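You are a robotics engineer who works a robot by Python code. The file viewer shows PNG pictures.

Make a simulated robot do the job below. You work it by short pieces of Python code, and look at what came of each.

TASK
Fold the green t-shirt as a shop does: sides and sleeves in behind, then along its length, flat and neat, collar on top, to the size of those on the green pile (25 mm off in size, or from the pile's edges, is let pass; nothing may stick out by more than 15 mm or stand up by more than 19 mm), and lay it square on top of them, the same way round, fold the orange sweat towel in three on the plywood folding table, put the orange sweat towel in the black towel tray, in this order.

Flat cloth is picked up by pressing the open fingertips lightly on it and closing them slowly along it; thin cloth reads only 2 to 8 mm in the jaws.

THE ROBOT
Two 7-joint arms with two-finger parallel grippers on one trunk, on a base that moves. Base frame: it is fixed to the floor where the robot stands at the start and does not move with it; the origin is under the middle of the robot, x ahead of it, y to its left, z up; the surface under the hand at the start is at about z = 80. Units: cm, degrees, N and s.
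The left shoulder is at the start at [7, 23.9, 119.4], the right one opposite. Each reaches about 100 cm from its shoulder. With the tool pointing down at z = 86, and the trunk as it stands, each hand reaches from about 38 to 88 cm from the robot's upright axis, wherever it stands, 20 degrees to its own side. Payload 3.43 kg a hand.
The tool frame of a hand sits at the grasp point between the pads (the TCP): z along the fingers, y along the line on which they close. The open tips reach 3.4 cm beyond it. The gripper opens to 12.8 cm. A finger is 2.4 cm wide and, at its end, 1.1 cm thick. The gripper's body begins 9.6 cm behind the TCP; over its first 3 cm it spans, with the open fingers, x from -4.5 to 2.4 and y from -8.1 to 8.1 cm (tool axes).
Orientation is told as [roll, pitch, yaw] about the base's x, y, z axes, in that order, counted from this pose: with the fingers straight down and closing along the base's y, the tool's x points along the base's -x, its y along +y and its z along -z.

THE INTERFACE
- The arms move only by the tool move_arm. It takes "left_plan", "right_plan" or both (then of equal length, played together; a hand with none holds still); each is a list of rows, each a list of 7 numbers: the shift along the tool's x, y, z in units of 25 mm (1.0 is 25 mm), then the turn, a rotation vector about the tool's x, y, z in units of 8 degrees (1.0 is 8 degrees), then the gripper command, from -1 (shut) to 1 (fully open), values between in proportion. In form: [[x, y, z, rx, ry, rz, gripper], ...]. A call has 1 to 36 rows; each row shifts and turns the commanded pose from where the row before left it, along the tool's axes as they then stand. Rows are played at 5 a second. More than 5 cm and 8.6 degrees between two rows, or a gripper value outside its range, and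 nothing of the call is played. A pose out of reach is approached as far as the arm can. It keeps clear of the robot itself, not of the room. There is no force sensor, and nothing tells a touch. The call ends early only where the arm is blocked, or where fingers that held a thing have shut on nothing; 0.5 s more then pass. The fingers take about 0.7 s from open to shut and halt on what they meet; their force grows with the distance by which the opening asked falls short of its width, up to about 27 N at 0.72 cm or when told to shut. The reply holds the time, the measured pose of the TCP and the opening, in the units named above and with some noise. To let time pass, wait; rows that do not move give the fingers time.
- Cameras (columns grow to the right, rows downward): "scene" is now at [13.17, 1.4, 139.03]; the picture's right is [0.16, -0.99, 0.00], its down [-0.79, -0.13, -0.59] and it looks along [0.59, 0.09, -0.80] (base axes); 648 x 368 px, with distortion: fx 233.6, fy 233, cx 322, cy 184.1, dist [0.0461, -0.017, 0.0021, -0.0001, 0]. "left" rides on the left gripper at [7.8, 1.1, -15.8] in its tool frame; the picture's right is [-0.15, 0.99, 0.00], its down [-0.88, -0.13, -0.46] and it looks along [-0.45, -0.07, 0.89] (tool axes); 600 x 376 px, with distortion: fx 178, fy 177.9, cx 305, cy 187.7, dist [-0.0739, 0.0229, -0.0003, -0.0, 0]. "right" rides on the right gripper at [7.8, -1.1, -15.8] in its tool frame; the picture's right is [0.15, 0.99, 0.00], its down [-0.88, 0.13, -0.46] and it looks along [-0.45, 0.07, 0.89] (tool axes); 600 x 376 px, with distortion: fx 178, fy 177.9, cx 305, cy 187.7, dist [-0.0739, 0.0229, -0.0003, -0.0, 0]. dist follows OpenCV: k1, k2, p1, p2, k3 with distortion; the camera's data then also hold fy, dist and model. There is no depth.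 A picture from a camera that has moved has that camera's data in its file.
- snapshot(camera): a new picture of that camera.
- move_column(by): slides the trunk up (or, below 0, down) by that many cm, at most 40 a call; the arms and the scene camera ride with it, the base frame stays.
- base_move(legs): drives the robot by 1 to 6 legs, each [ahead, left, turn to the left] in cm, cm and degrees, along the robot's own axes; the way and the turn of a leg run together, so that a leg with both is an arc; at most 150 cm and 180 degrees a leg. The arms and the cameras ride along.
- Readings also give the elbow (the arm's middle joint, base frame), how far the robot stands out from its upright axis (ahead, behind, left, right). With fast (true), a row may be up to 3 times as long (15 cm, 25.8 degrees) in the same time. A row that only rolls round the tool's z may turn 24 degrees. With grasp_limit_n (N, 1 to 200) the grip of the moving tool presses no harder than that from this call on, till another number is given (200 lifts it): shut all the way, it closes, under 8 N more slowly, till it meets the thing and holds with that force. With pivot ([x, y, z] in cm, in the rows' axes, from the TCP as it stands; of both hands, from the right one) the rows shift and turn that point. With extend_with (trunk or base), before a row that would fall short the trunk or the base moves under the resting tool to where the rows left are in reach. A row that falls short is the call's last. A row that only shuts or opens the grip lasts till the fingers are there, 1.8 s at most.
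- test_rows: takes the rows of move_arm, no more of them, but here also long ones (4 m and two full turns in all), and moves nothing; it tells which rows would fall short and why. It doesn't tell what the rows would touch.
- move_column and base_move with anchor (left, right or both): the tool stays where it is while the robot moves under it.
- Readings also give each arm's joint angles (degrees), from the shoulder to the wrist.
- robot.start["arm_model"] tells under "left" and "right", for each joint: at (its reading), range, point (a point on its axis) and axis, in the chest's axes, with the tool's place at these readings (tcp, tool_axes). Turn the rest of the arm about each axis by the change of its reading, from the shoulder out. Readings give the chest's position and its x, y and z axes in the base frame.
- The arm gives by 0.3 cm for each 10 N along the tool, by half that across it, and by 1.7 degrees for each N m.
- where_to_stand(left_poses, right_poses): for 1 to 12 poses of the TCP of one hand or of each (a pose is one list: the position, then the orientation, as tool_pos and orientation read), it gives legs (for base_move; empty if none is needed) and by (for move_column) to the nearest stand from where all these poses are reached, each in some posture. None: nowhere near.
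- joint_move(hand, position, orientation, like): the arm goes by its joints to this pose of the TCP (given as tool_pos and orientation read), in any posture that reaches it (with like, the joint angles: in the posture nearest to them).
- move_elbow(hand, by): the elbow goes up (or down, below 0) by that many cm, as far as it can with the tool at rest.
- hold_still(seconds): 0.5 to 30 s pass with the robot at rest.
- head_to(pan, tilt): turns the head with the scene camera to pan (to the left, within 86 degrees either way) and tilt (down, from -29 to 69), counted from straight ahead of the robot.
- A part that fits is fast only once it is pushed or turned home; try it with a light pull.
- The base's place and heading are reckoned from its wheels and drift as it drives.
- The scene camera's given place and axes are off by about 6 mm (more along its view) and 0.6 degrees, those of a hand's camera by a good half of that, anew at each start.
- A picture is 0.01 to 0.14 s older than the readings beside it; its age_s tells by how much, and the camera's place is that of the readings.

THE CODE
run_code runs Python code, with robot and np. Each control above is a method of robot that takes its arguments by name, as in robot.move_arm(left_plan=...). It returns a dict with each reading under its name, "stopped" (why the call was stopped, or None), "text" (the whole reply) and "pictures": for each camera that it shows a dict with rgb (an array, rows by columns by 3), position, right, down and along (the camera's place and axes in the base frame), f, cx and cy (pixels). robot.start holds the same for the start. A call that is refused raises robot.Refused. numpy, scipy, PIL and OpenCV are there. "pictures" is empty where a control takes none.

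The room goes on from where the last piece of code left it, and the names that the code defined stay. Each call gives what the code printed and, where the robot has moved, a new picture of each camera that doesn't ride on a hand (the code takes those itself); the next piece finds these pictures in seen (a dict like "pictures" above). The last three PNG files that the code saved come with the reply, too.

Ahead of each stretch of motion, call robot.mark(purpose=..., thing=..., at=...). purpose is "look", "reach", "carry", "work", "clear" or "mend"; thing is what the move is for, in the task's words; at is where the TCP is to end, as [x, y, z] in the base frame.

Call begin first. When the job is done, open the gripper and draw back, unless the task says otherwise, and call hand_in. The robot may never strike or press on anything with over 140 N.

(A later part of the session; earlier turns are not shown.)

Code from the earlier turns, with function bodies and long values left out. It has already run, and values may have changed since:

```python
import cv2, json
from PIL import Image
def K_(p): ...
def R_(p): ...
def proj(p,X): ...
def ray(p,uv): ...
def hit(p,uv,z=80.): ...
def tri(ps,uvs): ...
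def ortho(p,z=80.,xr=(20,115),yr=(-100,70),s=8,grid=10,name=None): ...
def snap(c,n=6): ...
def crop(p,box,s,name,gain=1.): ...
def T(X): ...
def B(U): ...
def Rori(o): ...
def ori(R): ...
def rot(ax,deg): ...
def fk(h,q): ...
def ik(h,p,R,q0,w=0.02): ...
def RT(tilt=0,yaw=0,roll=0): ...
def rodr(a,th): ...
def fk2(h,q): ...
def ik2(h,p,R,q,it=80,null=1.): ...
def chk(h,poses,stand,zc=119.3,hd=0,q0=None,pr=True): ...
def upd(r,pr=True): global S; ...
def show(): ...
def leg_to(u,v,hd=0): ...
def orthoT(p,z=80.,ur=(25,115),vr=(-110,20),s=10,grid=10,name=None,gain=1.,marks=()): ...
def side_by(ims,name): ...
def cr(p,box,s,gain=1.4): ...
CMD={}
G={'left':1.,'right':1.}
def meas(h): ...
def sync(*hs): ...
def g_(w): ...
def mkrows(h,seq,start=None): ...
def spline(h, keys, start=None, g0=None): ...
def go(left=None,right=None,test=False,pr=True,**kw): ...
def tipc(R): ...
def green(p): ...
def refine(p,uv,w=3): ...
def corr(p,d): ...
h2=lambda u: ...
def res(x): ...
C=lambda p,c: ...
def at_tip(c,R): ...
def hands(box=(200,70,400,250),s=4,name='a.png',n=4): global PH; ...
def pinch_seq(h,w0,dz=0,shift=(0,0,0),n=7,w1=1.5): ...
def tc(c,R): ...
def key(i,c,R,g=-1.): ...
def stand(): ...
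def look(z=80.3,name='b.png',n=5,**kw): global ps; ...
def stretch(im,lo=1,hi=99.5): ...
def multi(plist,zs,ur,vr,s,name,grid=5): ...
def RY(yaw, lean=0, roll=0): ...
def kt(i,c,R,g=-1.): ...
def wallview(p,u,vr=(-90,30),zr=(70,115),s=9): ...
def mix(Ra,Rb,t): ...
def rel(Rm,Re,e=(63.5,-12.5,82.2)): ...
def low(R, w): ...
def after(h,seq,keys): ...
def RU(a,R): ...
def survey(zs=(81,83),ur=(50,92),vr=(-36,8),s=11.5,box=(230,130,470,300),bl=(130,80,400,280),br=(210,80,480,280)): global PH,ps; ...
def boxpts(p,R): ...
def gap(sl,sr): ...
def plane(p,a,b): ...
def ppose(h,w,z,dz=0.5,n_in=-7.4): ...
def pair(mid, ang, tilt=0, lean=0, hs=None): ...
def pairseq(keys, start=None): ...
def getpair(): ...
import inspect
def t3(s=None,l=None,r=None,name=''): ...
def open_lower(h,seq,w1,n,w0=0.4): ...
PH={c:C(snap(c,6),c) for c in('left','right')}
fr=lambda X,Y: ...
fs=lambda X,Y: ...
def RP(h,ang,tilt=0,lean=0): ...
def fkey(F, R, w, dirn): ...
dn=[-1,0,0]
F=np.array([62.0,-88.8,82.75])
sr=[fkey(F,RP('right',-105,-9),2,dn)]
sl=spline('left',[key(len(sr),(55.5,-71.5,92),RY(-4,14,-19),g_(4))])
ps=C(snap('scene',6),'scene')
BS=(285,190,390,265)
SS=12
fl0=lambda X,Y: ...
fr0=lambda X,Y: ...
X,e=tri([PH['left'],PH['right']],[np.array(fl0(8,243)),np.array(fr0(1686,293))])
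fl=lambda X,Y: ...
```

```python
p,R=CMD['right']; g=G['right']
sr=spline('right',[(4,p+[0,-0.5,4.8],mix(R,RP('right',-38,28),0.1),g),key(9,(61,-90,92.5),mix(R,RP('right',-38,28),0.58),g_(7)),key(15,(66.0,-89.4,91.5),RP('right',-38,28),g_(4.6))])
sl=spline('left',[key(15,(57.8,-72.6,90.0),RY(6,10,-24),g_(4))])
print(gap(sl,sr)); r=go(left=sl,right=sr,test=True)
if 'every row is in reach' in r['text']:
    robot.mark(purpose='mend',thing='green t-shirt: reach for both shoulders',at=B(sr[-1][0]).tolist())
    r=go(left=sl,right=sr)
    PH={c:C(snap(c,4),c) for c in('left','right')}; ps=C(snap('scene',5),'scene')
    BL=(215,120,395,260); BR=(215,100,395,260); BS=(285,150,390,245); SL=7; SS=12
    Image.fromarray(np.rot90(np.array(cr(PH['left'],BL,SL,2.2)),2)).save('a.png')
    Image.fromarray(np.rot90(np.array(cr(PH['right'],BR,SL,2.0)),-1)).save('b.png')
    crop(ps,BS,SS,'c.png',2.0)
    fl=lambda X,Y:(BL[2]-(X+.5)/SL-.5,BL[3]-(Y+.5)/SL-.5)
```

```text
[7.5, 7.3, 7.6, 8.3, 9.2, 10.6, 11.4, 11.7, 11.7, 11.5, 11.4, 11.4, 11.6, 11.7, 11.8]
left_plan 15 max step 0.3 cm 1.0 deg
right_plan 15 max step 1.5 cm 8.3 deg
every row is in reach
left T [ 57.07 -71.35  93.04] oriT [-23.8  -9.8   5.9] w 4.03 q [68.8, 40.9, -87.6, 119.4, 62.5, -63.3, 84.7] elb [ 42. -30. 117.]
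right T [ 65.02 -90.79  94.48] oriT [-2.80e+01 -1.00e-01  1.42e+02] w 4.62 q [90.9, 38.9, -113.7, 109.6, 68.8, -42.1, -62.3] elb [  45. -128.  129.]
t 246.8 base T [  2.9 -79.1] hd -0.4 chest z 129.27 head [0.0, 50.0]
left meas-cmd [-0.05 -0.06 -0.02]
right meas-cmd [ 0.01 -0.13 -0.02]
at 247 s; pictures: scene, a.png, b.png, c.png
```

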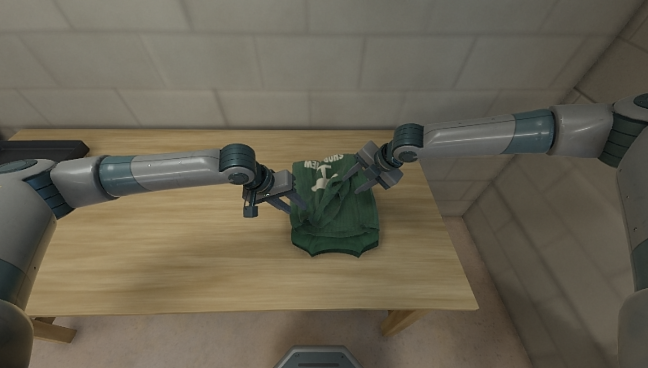

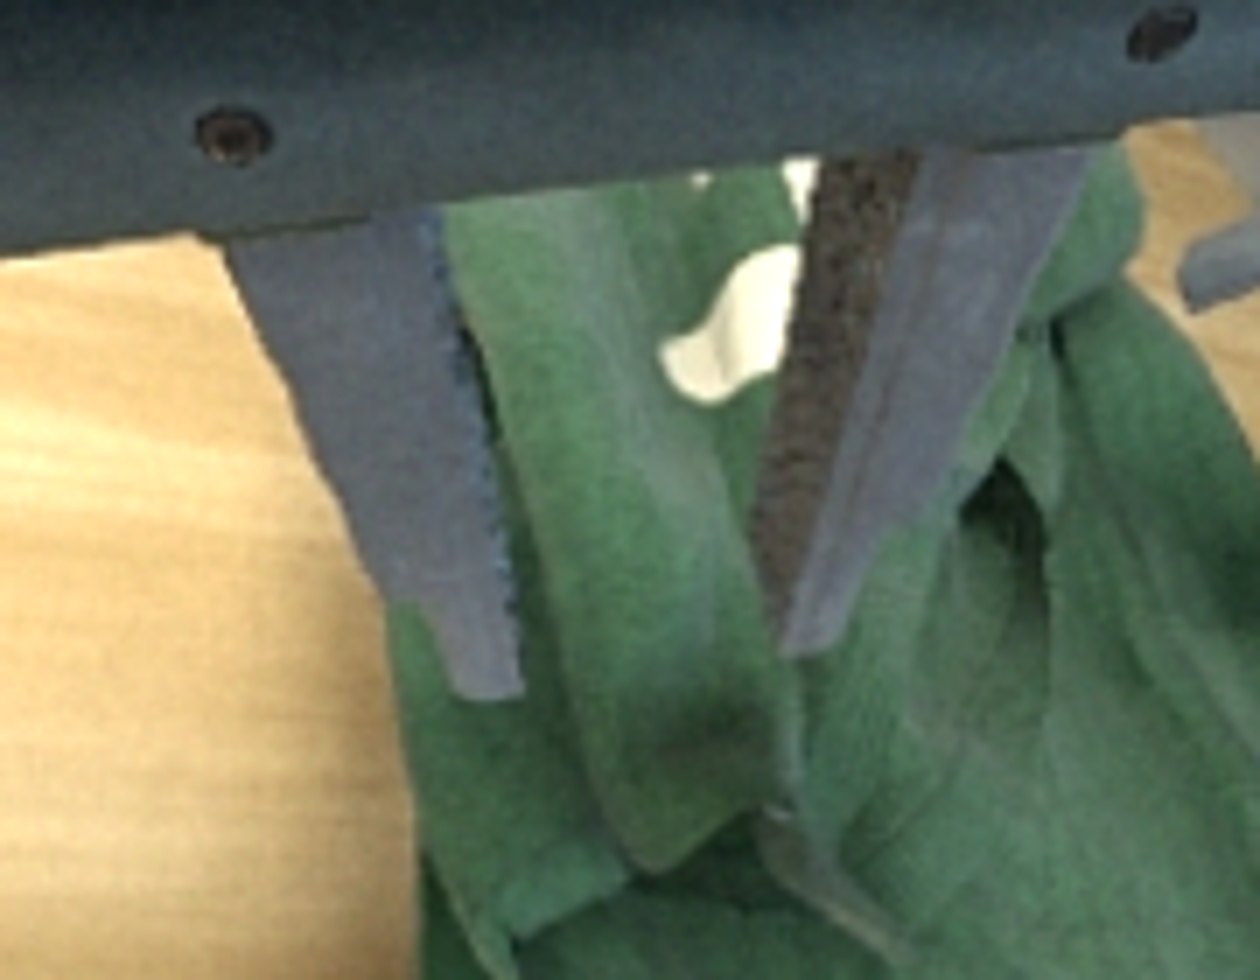

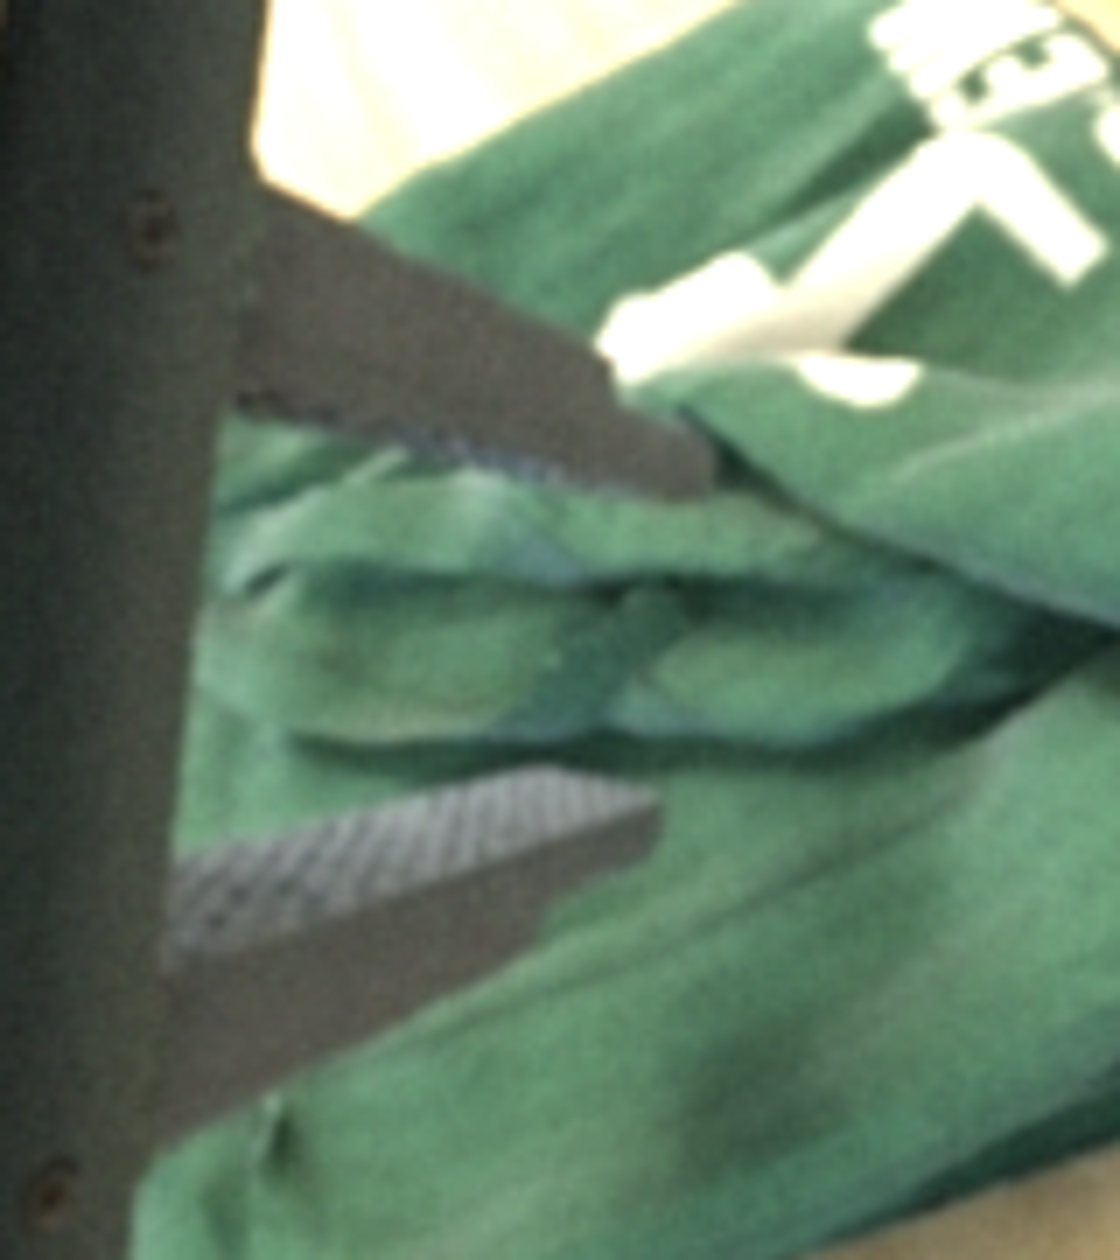

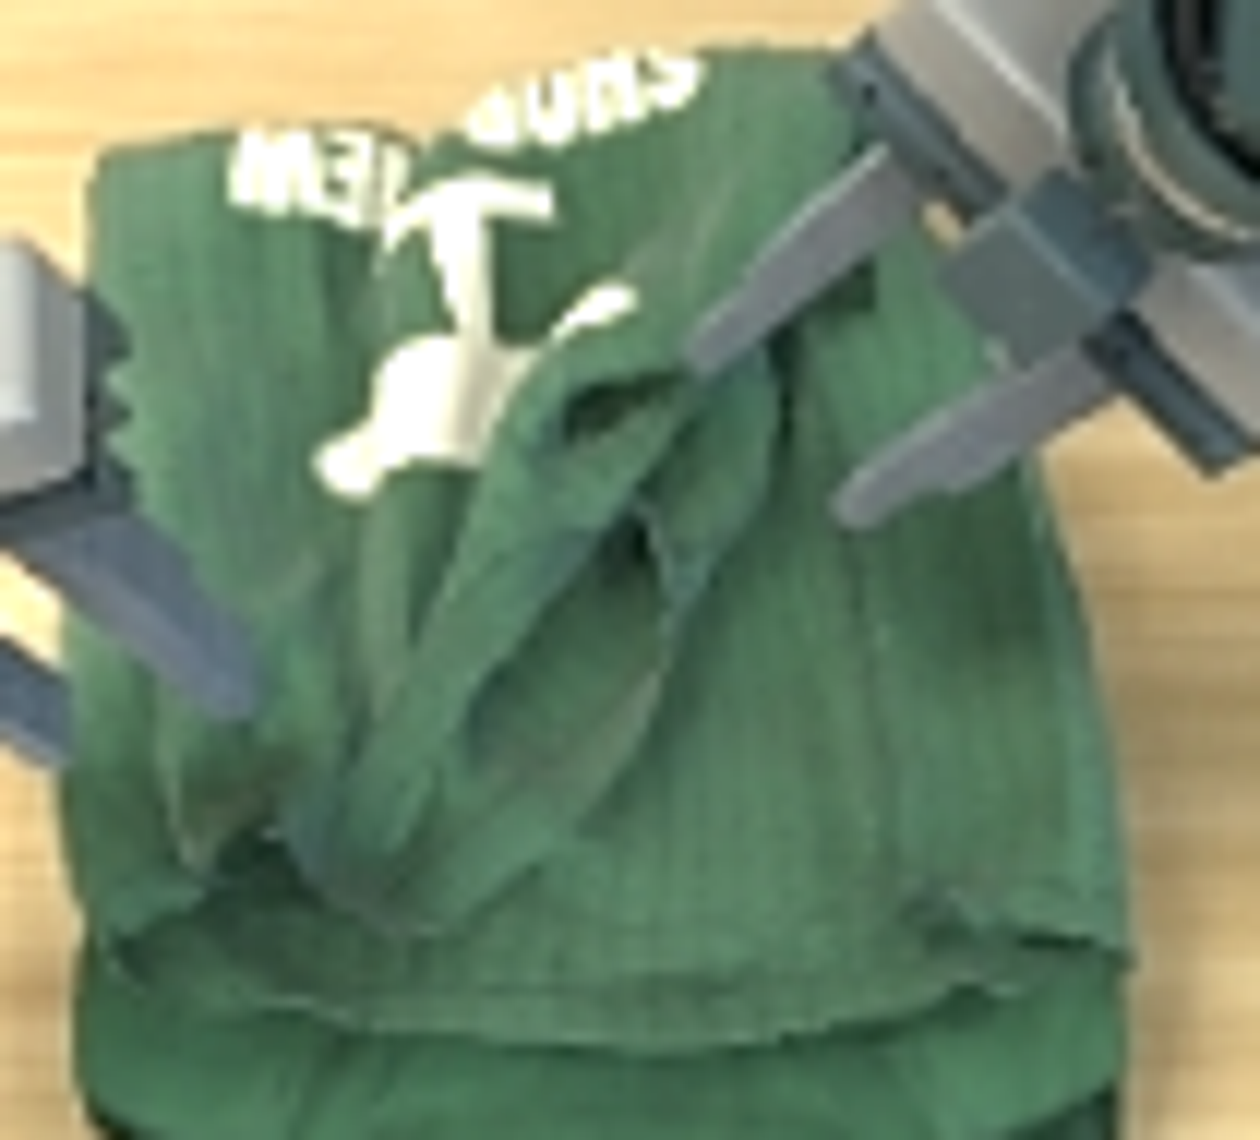

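```python
t3((640,505),(1000,460),(640,590),'neck end')
t3((690,600),(1050,510),(620,715),'band/lobe low')
t3((770,400),(1050,350),(960,660),'lobe far')
t3((665,440),(1020,400),(800,570),'front ridge')
t3((570,425),None,(690,420),'crease')
t3((195,870),(650,870),None,'L corner')
t3((275,830),(770,810),None,'L seam top')
t3((410,935),(915,955),None,'L collar')
def fingers(R,c,w):
    y=R[:,1];x=R[:,0]; c=np.array(c,float); return [np.array([c+s*y*w/2+1.2*x,c+s*y*w/2-1.2*x,c+s*y*(w/2+1.1)-1.2*x,c+s*y*(w/2+1.1)+1.2*x]) for s in(1,-1)]
def overlay(polys,col=(255,0,0)):
    out=[]
    for p,box,s,gain,k in((PH['left'],BL,4.5,2.2,2),(PH['right'],BR,4.5,2.0,-1),(ps,BS,7,2.0,0)):
        im=cr(p,box,s,gain).copy()
        for q in polys:
            uv=(proj(p,B(q))+.5-np.array(box[:2]))*s-.5; cv2.polylines(im,[uv.round().astype(np.int32)],True,col,1,cv2.LINE_AA)
        out.append(np.rot90(im,k))
    side_by(out,'a.png')
RR=RP('right',-33,28); cR=(68.0,-87.4,85.4); RL=RY(6,6,-24); cL=(58.2,-74.4,85.7)
P_=fingers(RR,cR,4.6)+fingers(RL,cL,4); overlay(P_)
for q in P_: print(q.round(1).tolist())
```

```text
neck end [ 66.5 -85.7  86.8] [[-0.3, 0.3], [-0.2, 0.9], [0.7, -0.1]]
band/lobe low [ 64.9 -87.4  85.7] [[0.4, -2.0], [0.8, -3.4], [-0.6, 0.8]]
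lobe far [ 71.5 -89.9  86.4] [[-0.2, -1.1], [-0.1, -1.8], [0.0, 0.3]]
front ridge [ 69.2 -87.   86.8] [[0.8, -0.4], [2.0, 1.5], [2.0, 2.4]]
crease [ 68.7 -83.6  88.3] [[-0.6, -0.9], [2.4, 0.7]]
L corner [ 54.6 -73.8  86.8] [[-0.1, 0.2], [-0.2, 0.7]]
L seam top [ 55.3 -75.9  87.6] [[-0.0, 0.0], [-0.0, 0.1]]
L collar [ 53.3 -79.4  86. ] [[0.0, -0.1], [0.1, -0.2]]
[[67.9, -89.8, 84.3], [65.9, -88.4, 84.3], [65.4, -89.3, 83.8], [67.4, -90.6, 83.8]]
[[70.1, -86.4, 86.5], [68.1, -85.0, 86.5], [68.6, -84.2, 87.0], [70.6, -85.5, 87.0]]
[[56.9, -72.7, 84.8], [59.3, -72.4, 85.0], [59.2, -71.4, 84.6], [56.8, -71.7, 84.3]]
[[57.1, -76.4, 86.4], [59.5, -76.1, 86.6], [59.6, -77.1, 87.1], [57.2, -77.4, 86.8]]
at 247 s; pictures: none, as the robot has not moved
```

View a.png

```text
The path a.png is not an absolute path, it should start with `/`. Maybe you meant /a.png?
```

```python
import os; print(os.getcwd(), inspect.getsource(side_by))
overlay(P_); Image.open('a.png').save('ov.png')
```

```text
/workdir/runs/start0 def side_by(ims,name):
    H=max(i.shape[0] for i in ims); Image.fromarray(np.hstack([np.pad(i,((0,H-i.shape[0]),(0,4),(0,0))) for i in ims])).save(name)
at 247 s; pictures: none, as the robot has not moved
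```

View /workdir/runs/start0/a.png

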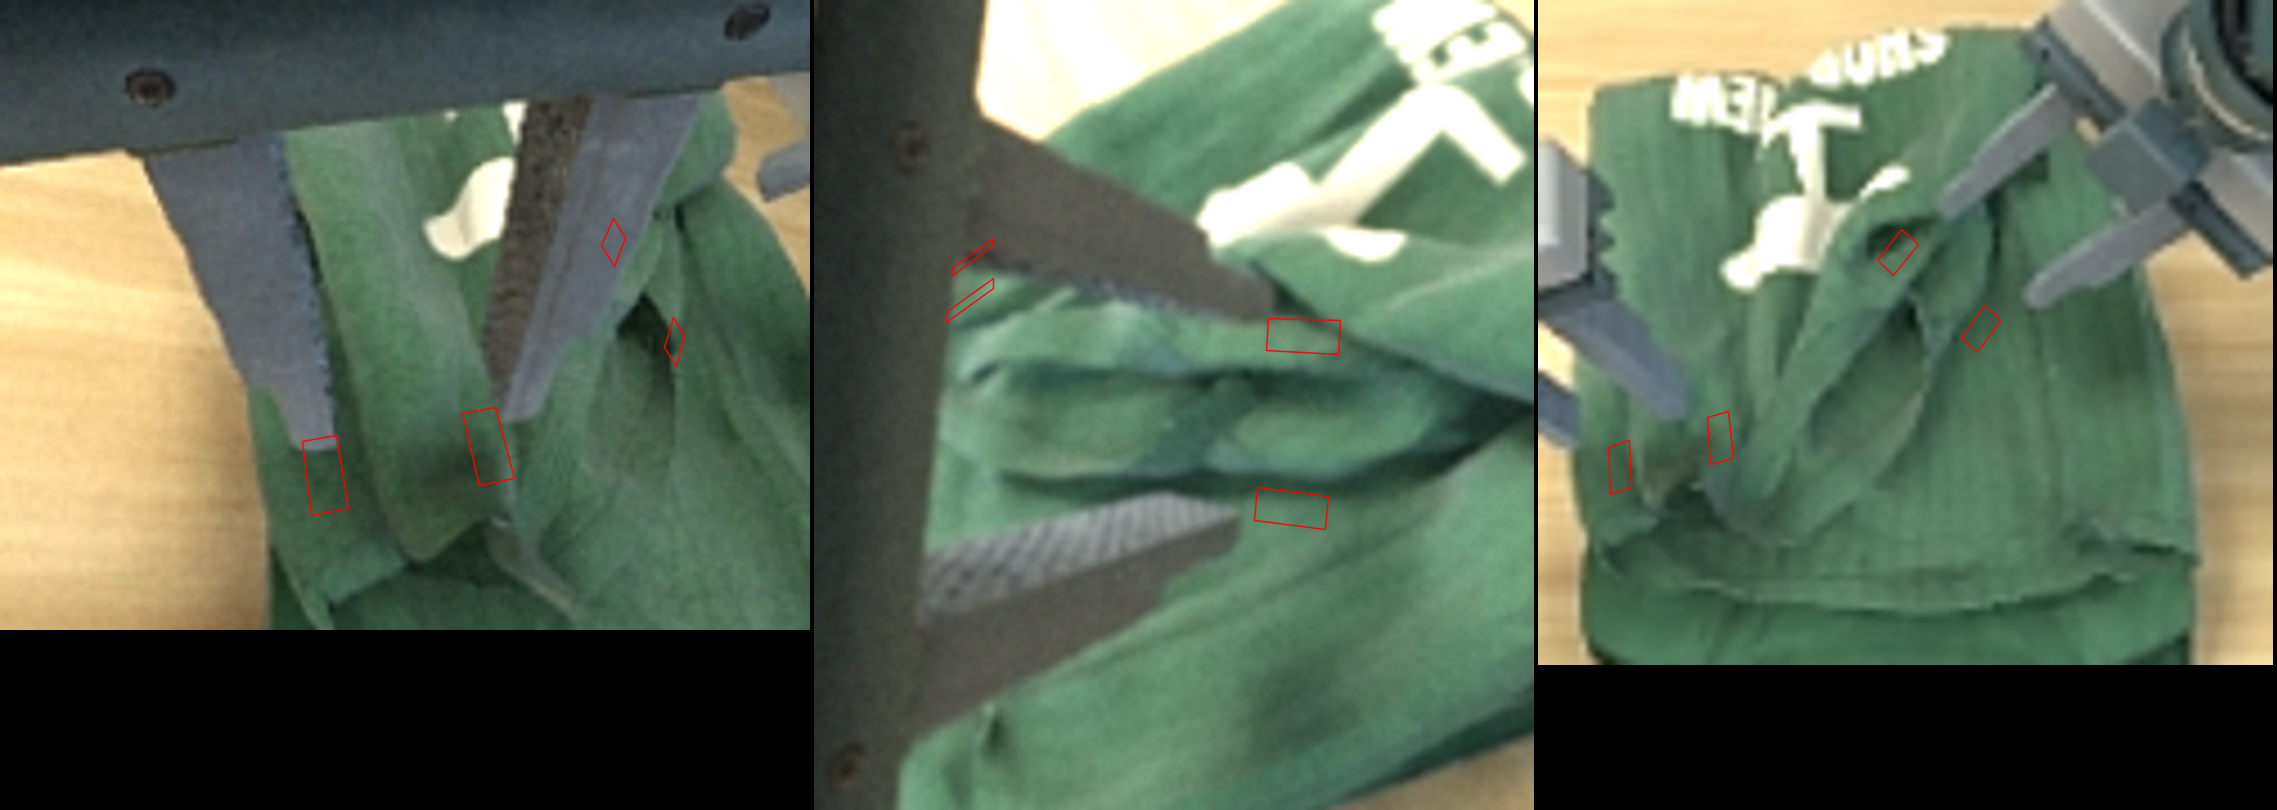

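```python
RR=RP('right',-34,24); cR=np.array((67.7,-87.0,85.0)); RL=RY(6,6,-24); cL=np.array((58.2,-74.4,85.85))
sr=spline('right',[key(3,cR-3.2*RR[:,2],RR,g_(4.6)),key(6,cR,RR,g_(4.6))])
sl=spline('left',[key(3,cL-2.2*RL[:,2],RL,g_(4.0)),key(6,cL,RL,g_(4.0))])
for s,w0 in((sr,4.6),(sl,4.0)):
    p,R,_=s[-1]; s+=[(p,R,g_(w)) for w in np.linspace(w0,1.4,6)[1:]]+[(p,R,-1.)]*2
print(min(gap(sl,sr)))
robot.mark(purpose='mend',thing='green t-shirt: pinch both shoulders',at=B(sr[-1][0]).tolist())
r=go(left=sl,right=sr)
def views(BL_=(215,110,395,260),BR_=(205,90,395,270),BS_=(280,145,395,265),kl=2,kr=-1,n=3):
    global PH,ps,BL,BR,BS,SL,SS,fl,fr
    PH={c:C(snap(c,n),c) for c in('left','right')}; ps=C(snap('scene',n+1),'scene')
    BL,BR,BS=BL_,BR_,BS_; SL=int(1150/max(BL[2]-BL[0],BL[3]-BL[1],BR[2]-BR[0],BR[3]-BR[1])*2)/2; SS=int(1200/max(BS[2]-BS[0],BS[3]-BS[1]))
    def gain(p,b): return 235/np.percentile(p['rgb'][b[1]:b[3],b[0]:b[2],1],80)*0.72
    def mk(Bx,k):
        k%=4
        return {0:lambda X,Y:(Bx[0]+(X+.5)/SL-.5,Bx[1]+(Y+.5)/SL-.5),1:lambda X,Y:(Bx[2]-(Y+.5)/SL-.5,Bx[1]+(X+.5)/SL-.5),2:lambda X,Y:(Bx[2]-(X+.5)/SL-.5,Bx[3]-(Y+.5)/SL-.5),3:lambda X,Y:(Bx[0]+(Y+.5)/SL-.5,Bx[3]-(X+.5)/SL-.5)}[k]
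    Image.fromarray(np.rot90(cr(PH['left'],BL,SL,2.0),kl)).save('a.png'); Image.fromarray(np.rot90(cr(PH['right'],BR,SL,1.8),kr)).save('b.png'); crop(ps,BS,SS,'c.png',1.9)
    fl=mk(BL,kl); fr=mk(BR,kr)
views()
```

```text
7.7
left T [ 57.65 -73.09  88.89] oriT [-24.   -6.2   5.9] w 0.5 q [65.6, 37.5, -88.4, 112.7, 64.0, -60.7, 81.7] elb [ 43. -32. 115.]
right T [ 66.95 -88.2   88.1 ] oriT [-23.8  -0.2 146. ] w 0.5 q [86.4, 31.0, -115.9, 98.3, 73.7, -40.1, -71.0] elb [  48. -123.  126.]
t 255.8 base T [  2.9 -79.1] hd -0.4 chest z 129.36 head [0.0, 50.0]
left meas-cmd [-0.08 -0.04 -0.05]
right meas-cmd [ 0.02 -0.06 -0.01]
at 256 s; pictures: scene, a.png, b.png, c.png
```

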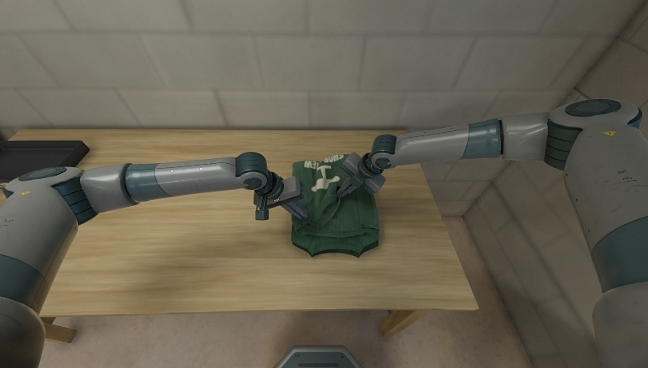

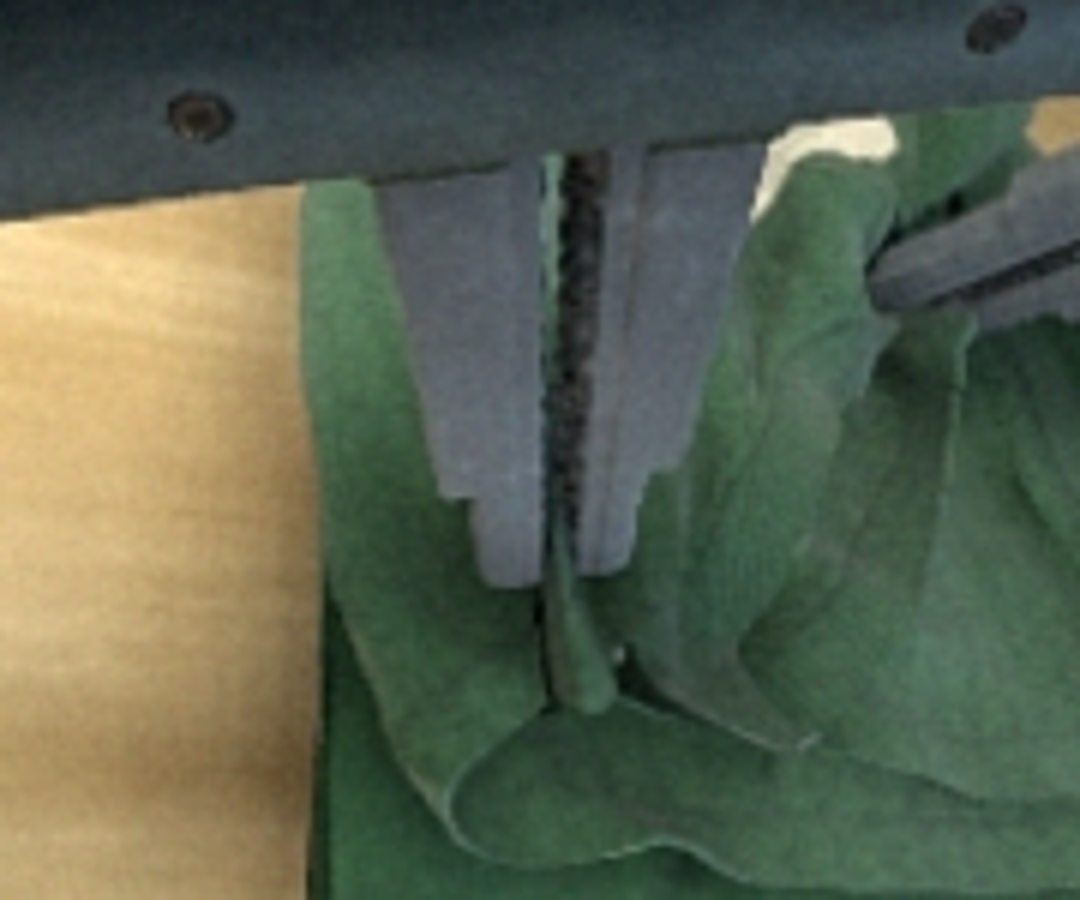

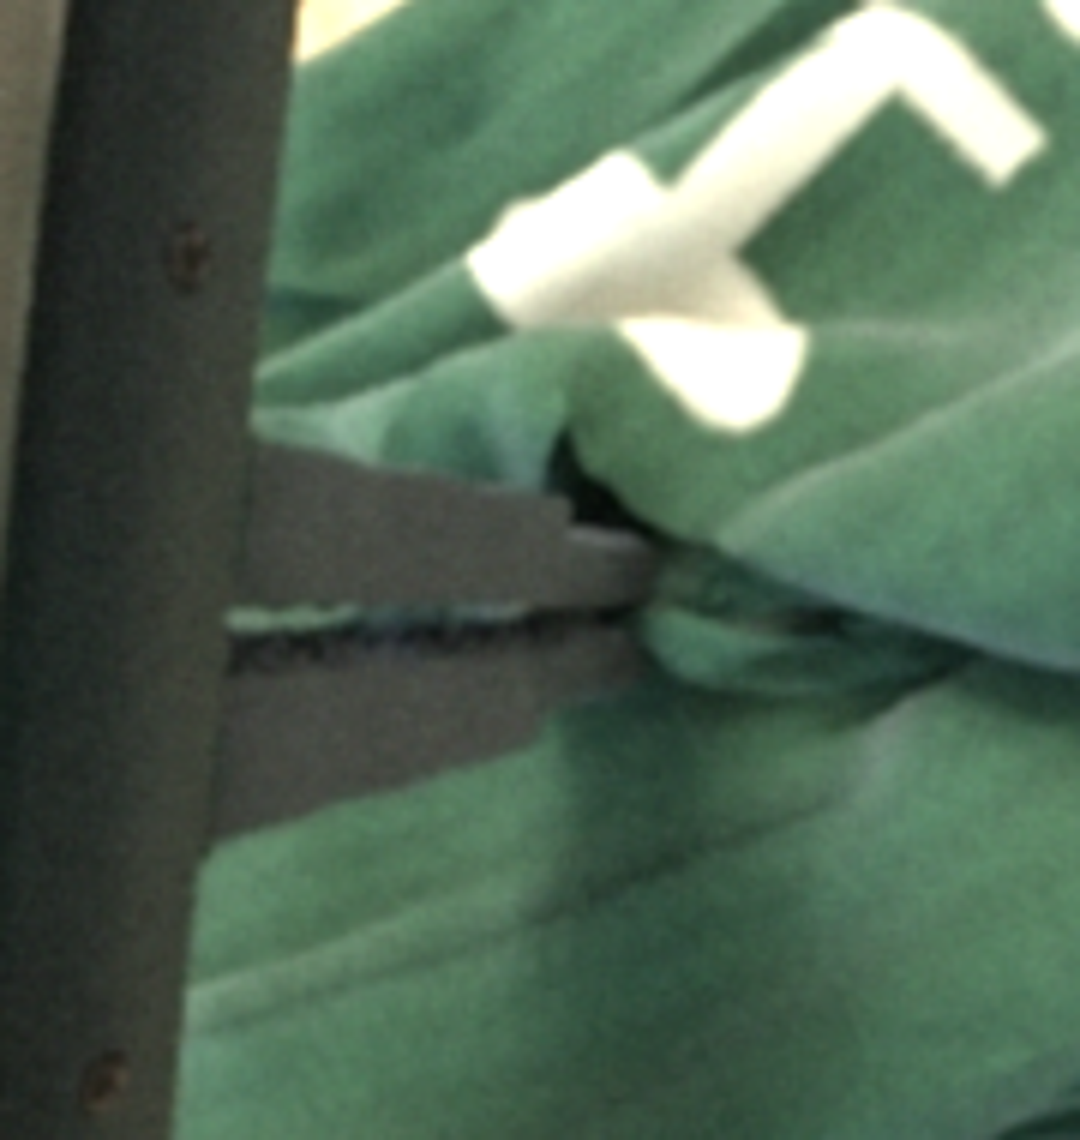

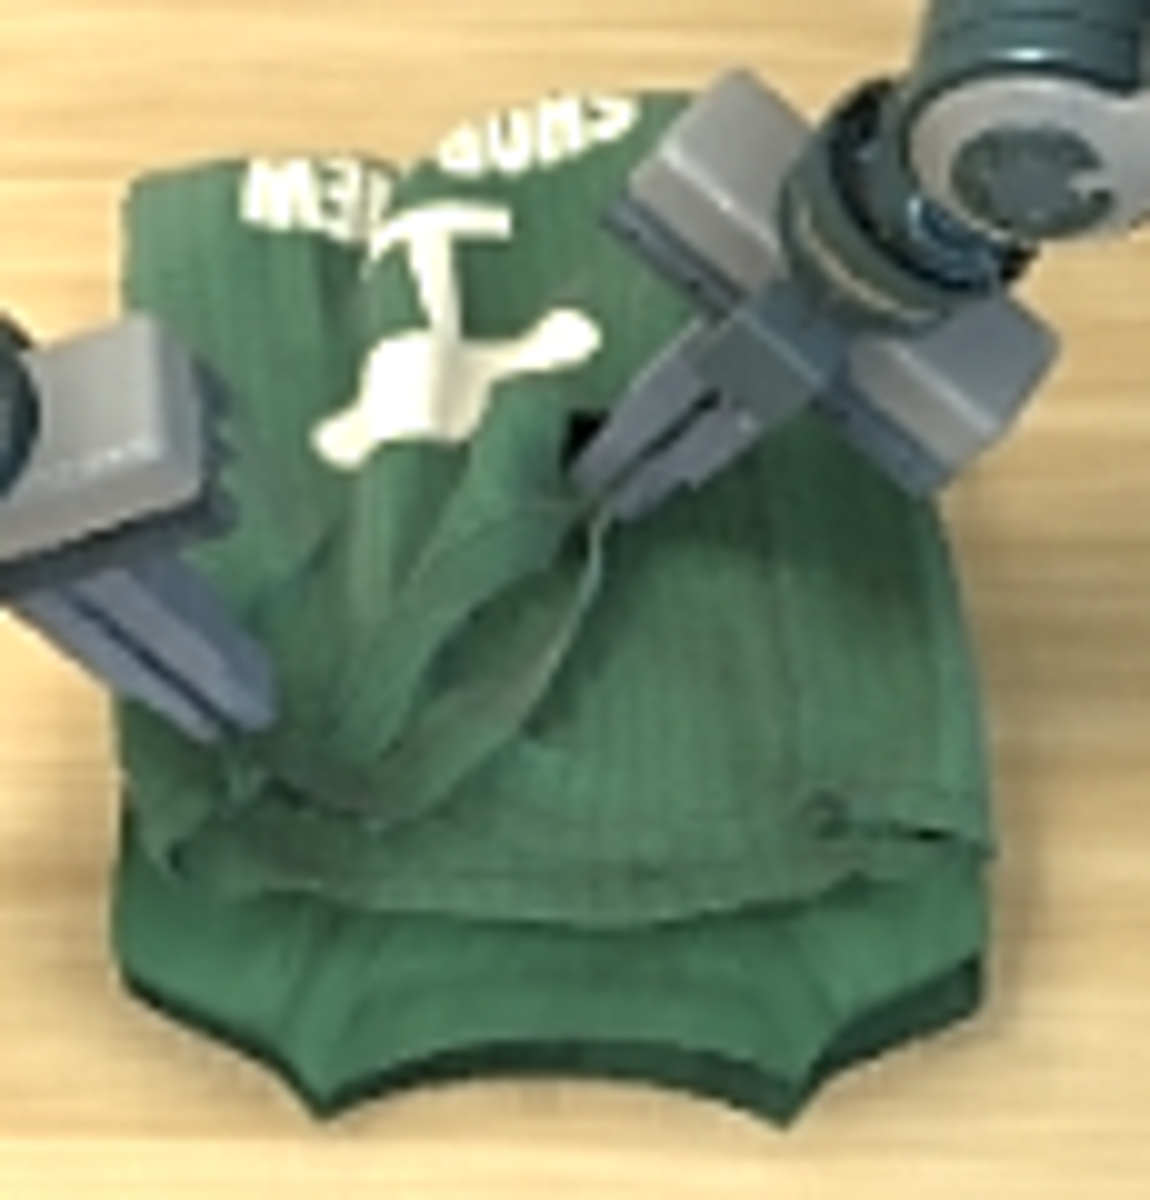

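```python
sr=spline('right',[key(4,(65.8,-88.3,87.8),RP('right',-38,30),-1),key(9,(60,-90.5,89.3),RP('right',-56,42),-1),key(14,(54.5,-91.5,88.0),RP('right',-72,50),-1)])
sl=spline('left',[key(4,(58.0,-73.9,87.0),RY(6,6,-29),-1),key(14,(55.2,-72.0,86.8),RY(2,6,-45),-1)])
print(min(gap(sl,sr))); r=go(left=sl,right=sr,test=True)
if 'every row is in reach' in r['text']:
    robot.mark(purpose='mend',thing='green t-shirt: draw the shoulders straight',at=B(sr[-1][0]).tolist())
    r=go(left=sl,right=sr)
    views(BL_=(180,90,440,290),BR_=(150,70,380,280))
```

```text
8.1
left_plan 14 max step 0.5 cm 2.1 deg
right_plan 14 max step 1.6 cm 4.9 deg
every row is in reach
left T [ 54.82 -69.61  89.13] oriT [-44.9  -5.9   1.9] w 0.5 q [57.7, 50.3, -85.5, 113.1, 83.2, -37.3, 52.6] elb [ 36. -25. 114.]
right T [ 52.04 -92.3   90.17] oriT [-5.010e+01  1.000e-01  1.079e+02] w 0.47 q [53.4, 45.1, -99.1, 137.8, -3.5, -78.8, -5.5] elb [  35. -131.  110.]
t 259.3 base T [  2.9 -79.1] hd -0.4 chest z 129.31 head [0.0, 50.0]
left meas-cmd [-0.05 -0.   -0.06]
right meas-cmd [ 0.02  0.01 -0.02]
at 262 s; pictures: scene, a.png, b.png, c.png
```

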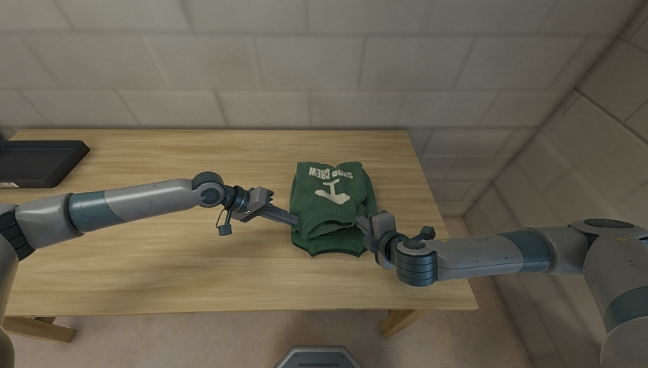

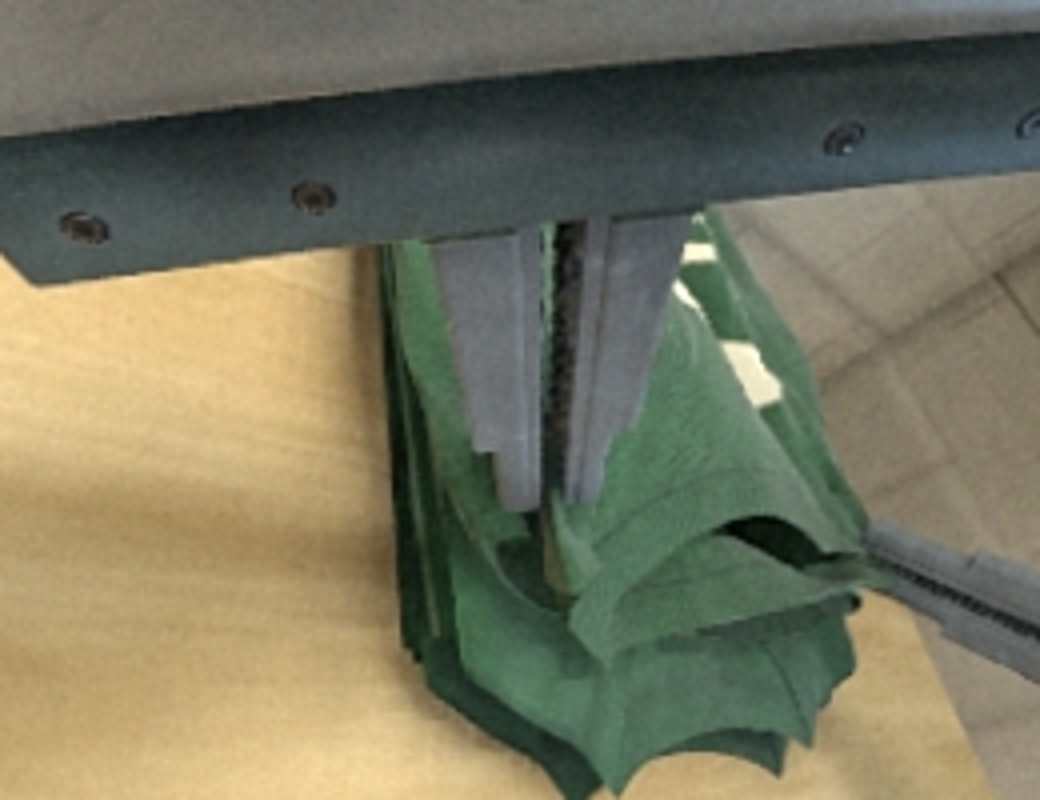

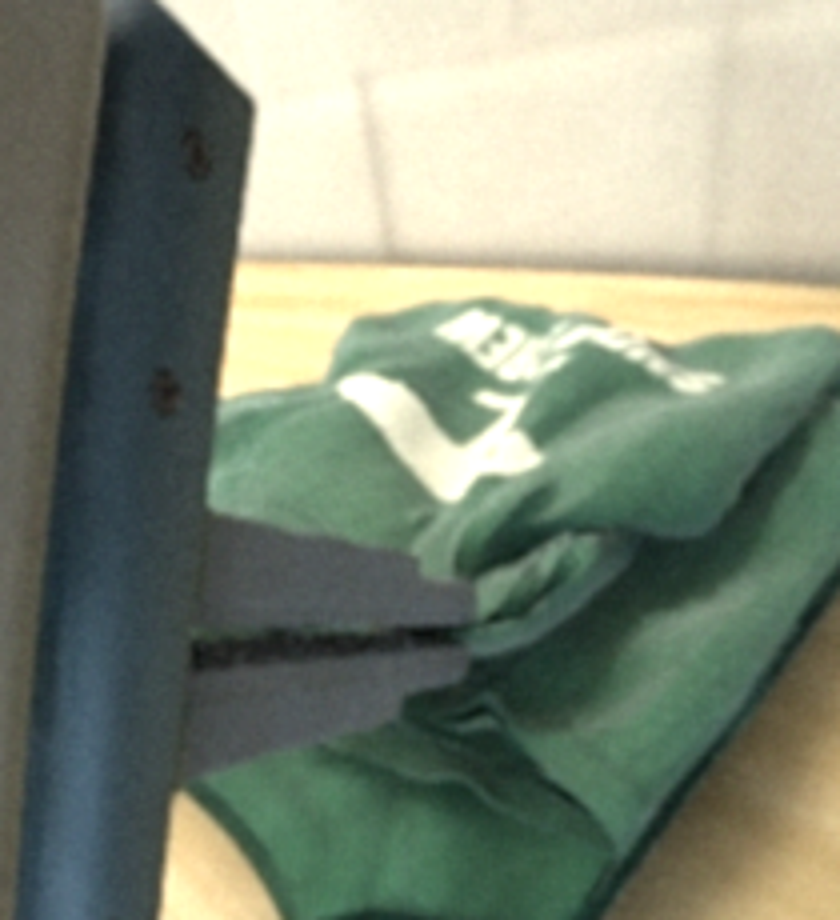

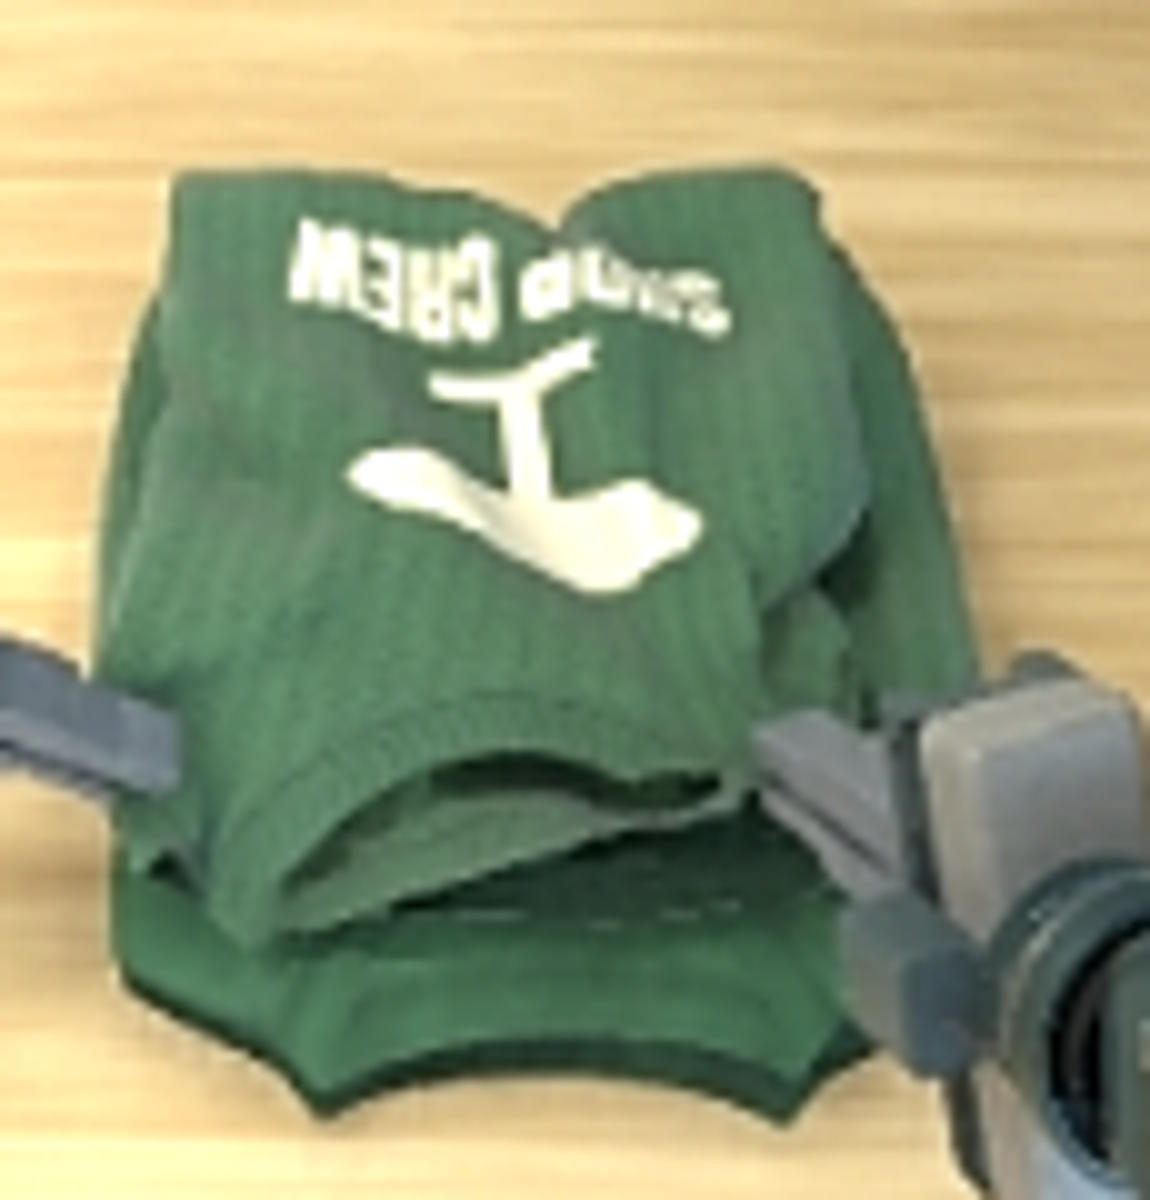

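```python
show()
t3((245,950),(605,665),None,'L collar pt')
t3((350,470),None,(340,385),'print L')
t3((700,525),None,(540,462),'print R')
t3((610,592),None,(455,500),'print low')
t3((175,175),None,(355,320),'L fold')
t3((805,180),None,(825,330),'R fold')
t3((865,490),None,(705,535),'R ridge')
t3((830,610),None,(630,545),'R sh')
t3((730,325),None,(720,383),'S')
t3((300,260),None,(450,328),'W')
side_by([orthoT(ps,z=85.5,ur=(40,92),vr=(-106,-62),s=15,grid=5,gain=1.6),cr(PH['right'],(150,70,380,280),3.7,1.8)],'a.png')
```

```text
left T [ 54.82 -69.61  89.13] oriT [-44.9  -5.9   1.9] w 0.5 q [57.7, 50.3, -85.5, 113.1, 83.2, -37.3, 52.6] elb [ 36. -25. 114.]
right T [ 52.04 -92.3   90.17] oriT [-5.010e+01  1.000e-01  1.079e+02] w 0.47 q [53.4, 45.1, -99.1, 137.8, -3.5, -78.8, -5.5] elb [  35. -131.  110.]
t 259.3 base T [  2.9 -79.1] hd -0.4 chest z 129.31 head [0.0, 50.0]
L collar pt [ 49.9 -75.   84.8] [[0.0, -0.3], [0.1, -0.7]]
print L [ 64.3 -77.9  89.5] [[-0.1, 0.4], [-0.6, -0.5]]
print R [ 63.1 -89.4  88.5] [[0.0, -0.1], [0.2, 0.2]]
print low [ 61.5 -86.5  87. ] [[0.1, -0.2], [0.3, 0.2]]
L fold [ 74.4 -70.8  90.3] [[-2.3, 6.0], [-8.2, -5.6]]
R fold [ 78.6 -94.2  88.6] [[-0.8, 0.8], [-1.6, -2.4]]
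R ridge [ 65.5 -95.1  86.3] [[-1.0, 1.7], [-3.2, -3.8]]
R sh [ 61.  -93.7  87.3] [[0.6, -1.1], [2.3, 2.5]]
S [ 72.9 -91.5  87.7] [[0.5, -0.6], [1.1, 1.5]]
W [ 74.8 -75.8  88.3] [[-0.3, 0.6], [-0.8, -0.7]]
at 262 s; pictures: a.png
```

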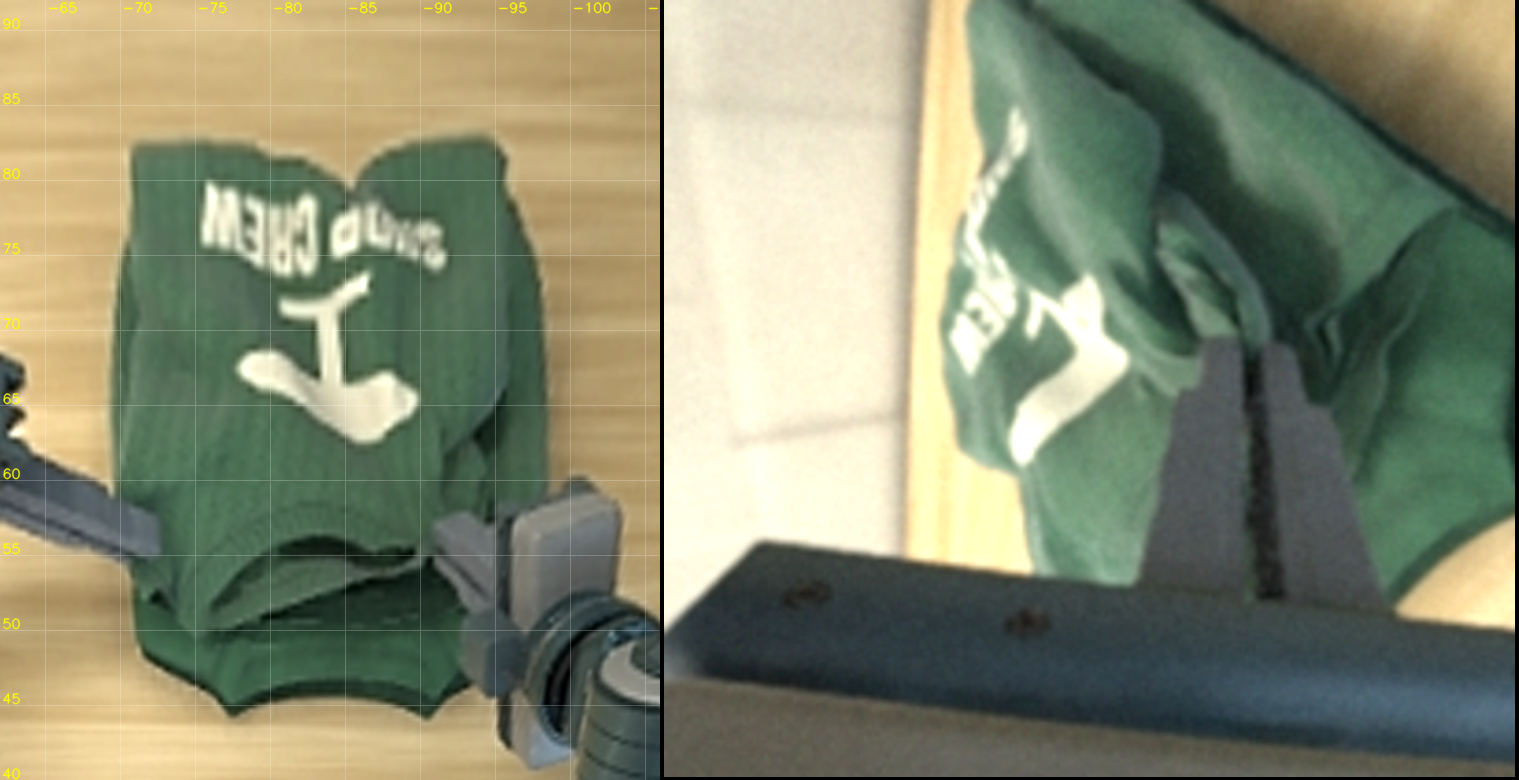

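```python
Rr=RP('right',-72,47)
sr=spline('right',[key(5,(53.6,-92.2,85.1),Rr,-1)])
sr+=open_lower('right',sr,3.6,3)
p,R,g=sr[-1]; c=p+3.4*R[:,2]
sr+=after('right',sr,[key(3,c+[-2.6,-1.4,0.7],RP('right',-69,40),g),key(7,c+[-0.8,-4.2,3.4],RP('right',-48,33),g),key(12,(58.0,-97.2,90.2),RP('right',-22,32),g_(3.6))])
sl=spline('left',[key(5,(53.0,-72.4,85.2),RY(1,6,-48),-1)]); sl+=[sl[-1]]*(len(sr)-len(sl))
print(min(gap(sl,sr))); r=go(left=sl,right=sr,test=True)
if 'every row is in reach' in r['text']:
    robot.mark(purpose='mend',thing='green t-shirt: set the shoulders down, reach for the right shoulder corner',at=B(sr[-1][0]).tolist())
    r=go(left=sl,right=sr)
    views(BL_=(180,90,440,290),BR_=(190,70,410,280))
```

```text
20.3
left_plan 20 max step 0.8 cm 0.9 deg
right_plan 20 max step 1.5 cm 6.6 deg
every row is in reach
left T [ 52.7  -69.9   87.36] oriT [-48.   -6.1   1.1] w 0.47 q [53.9, 51.3, -85.7, 113.5, 84.5, -33.1, 47.8] elb [ 34. -24. 112.]
right T [ 57.27 -98.9   93.06] oriT [-32.   -0.3 157.9] w 3.55 q [90.4, 54.8, -118.2, 117.5, 79.1, -33.4, -94.2] elb [  37. -137.  128.]
t 267.3 base T [  2.9 -79.1] hd -0.4 chest z 129.28 head [0.0, 50.0]
left meas-cmd [-0.02 -0.02 -0.1 ]
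right meas-cmd [-0.05 -0.03 -0.02]
at 268 s; pictures: scene, a.png, b.png, c.png
```

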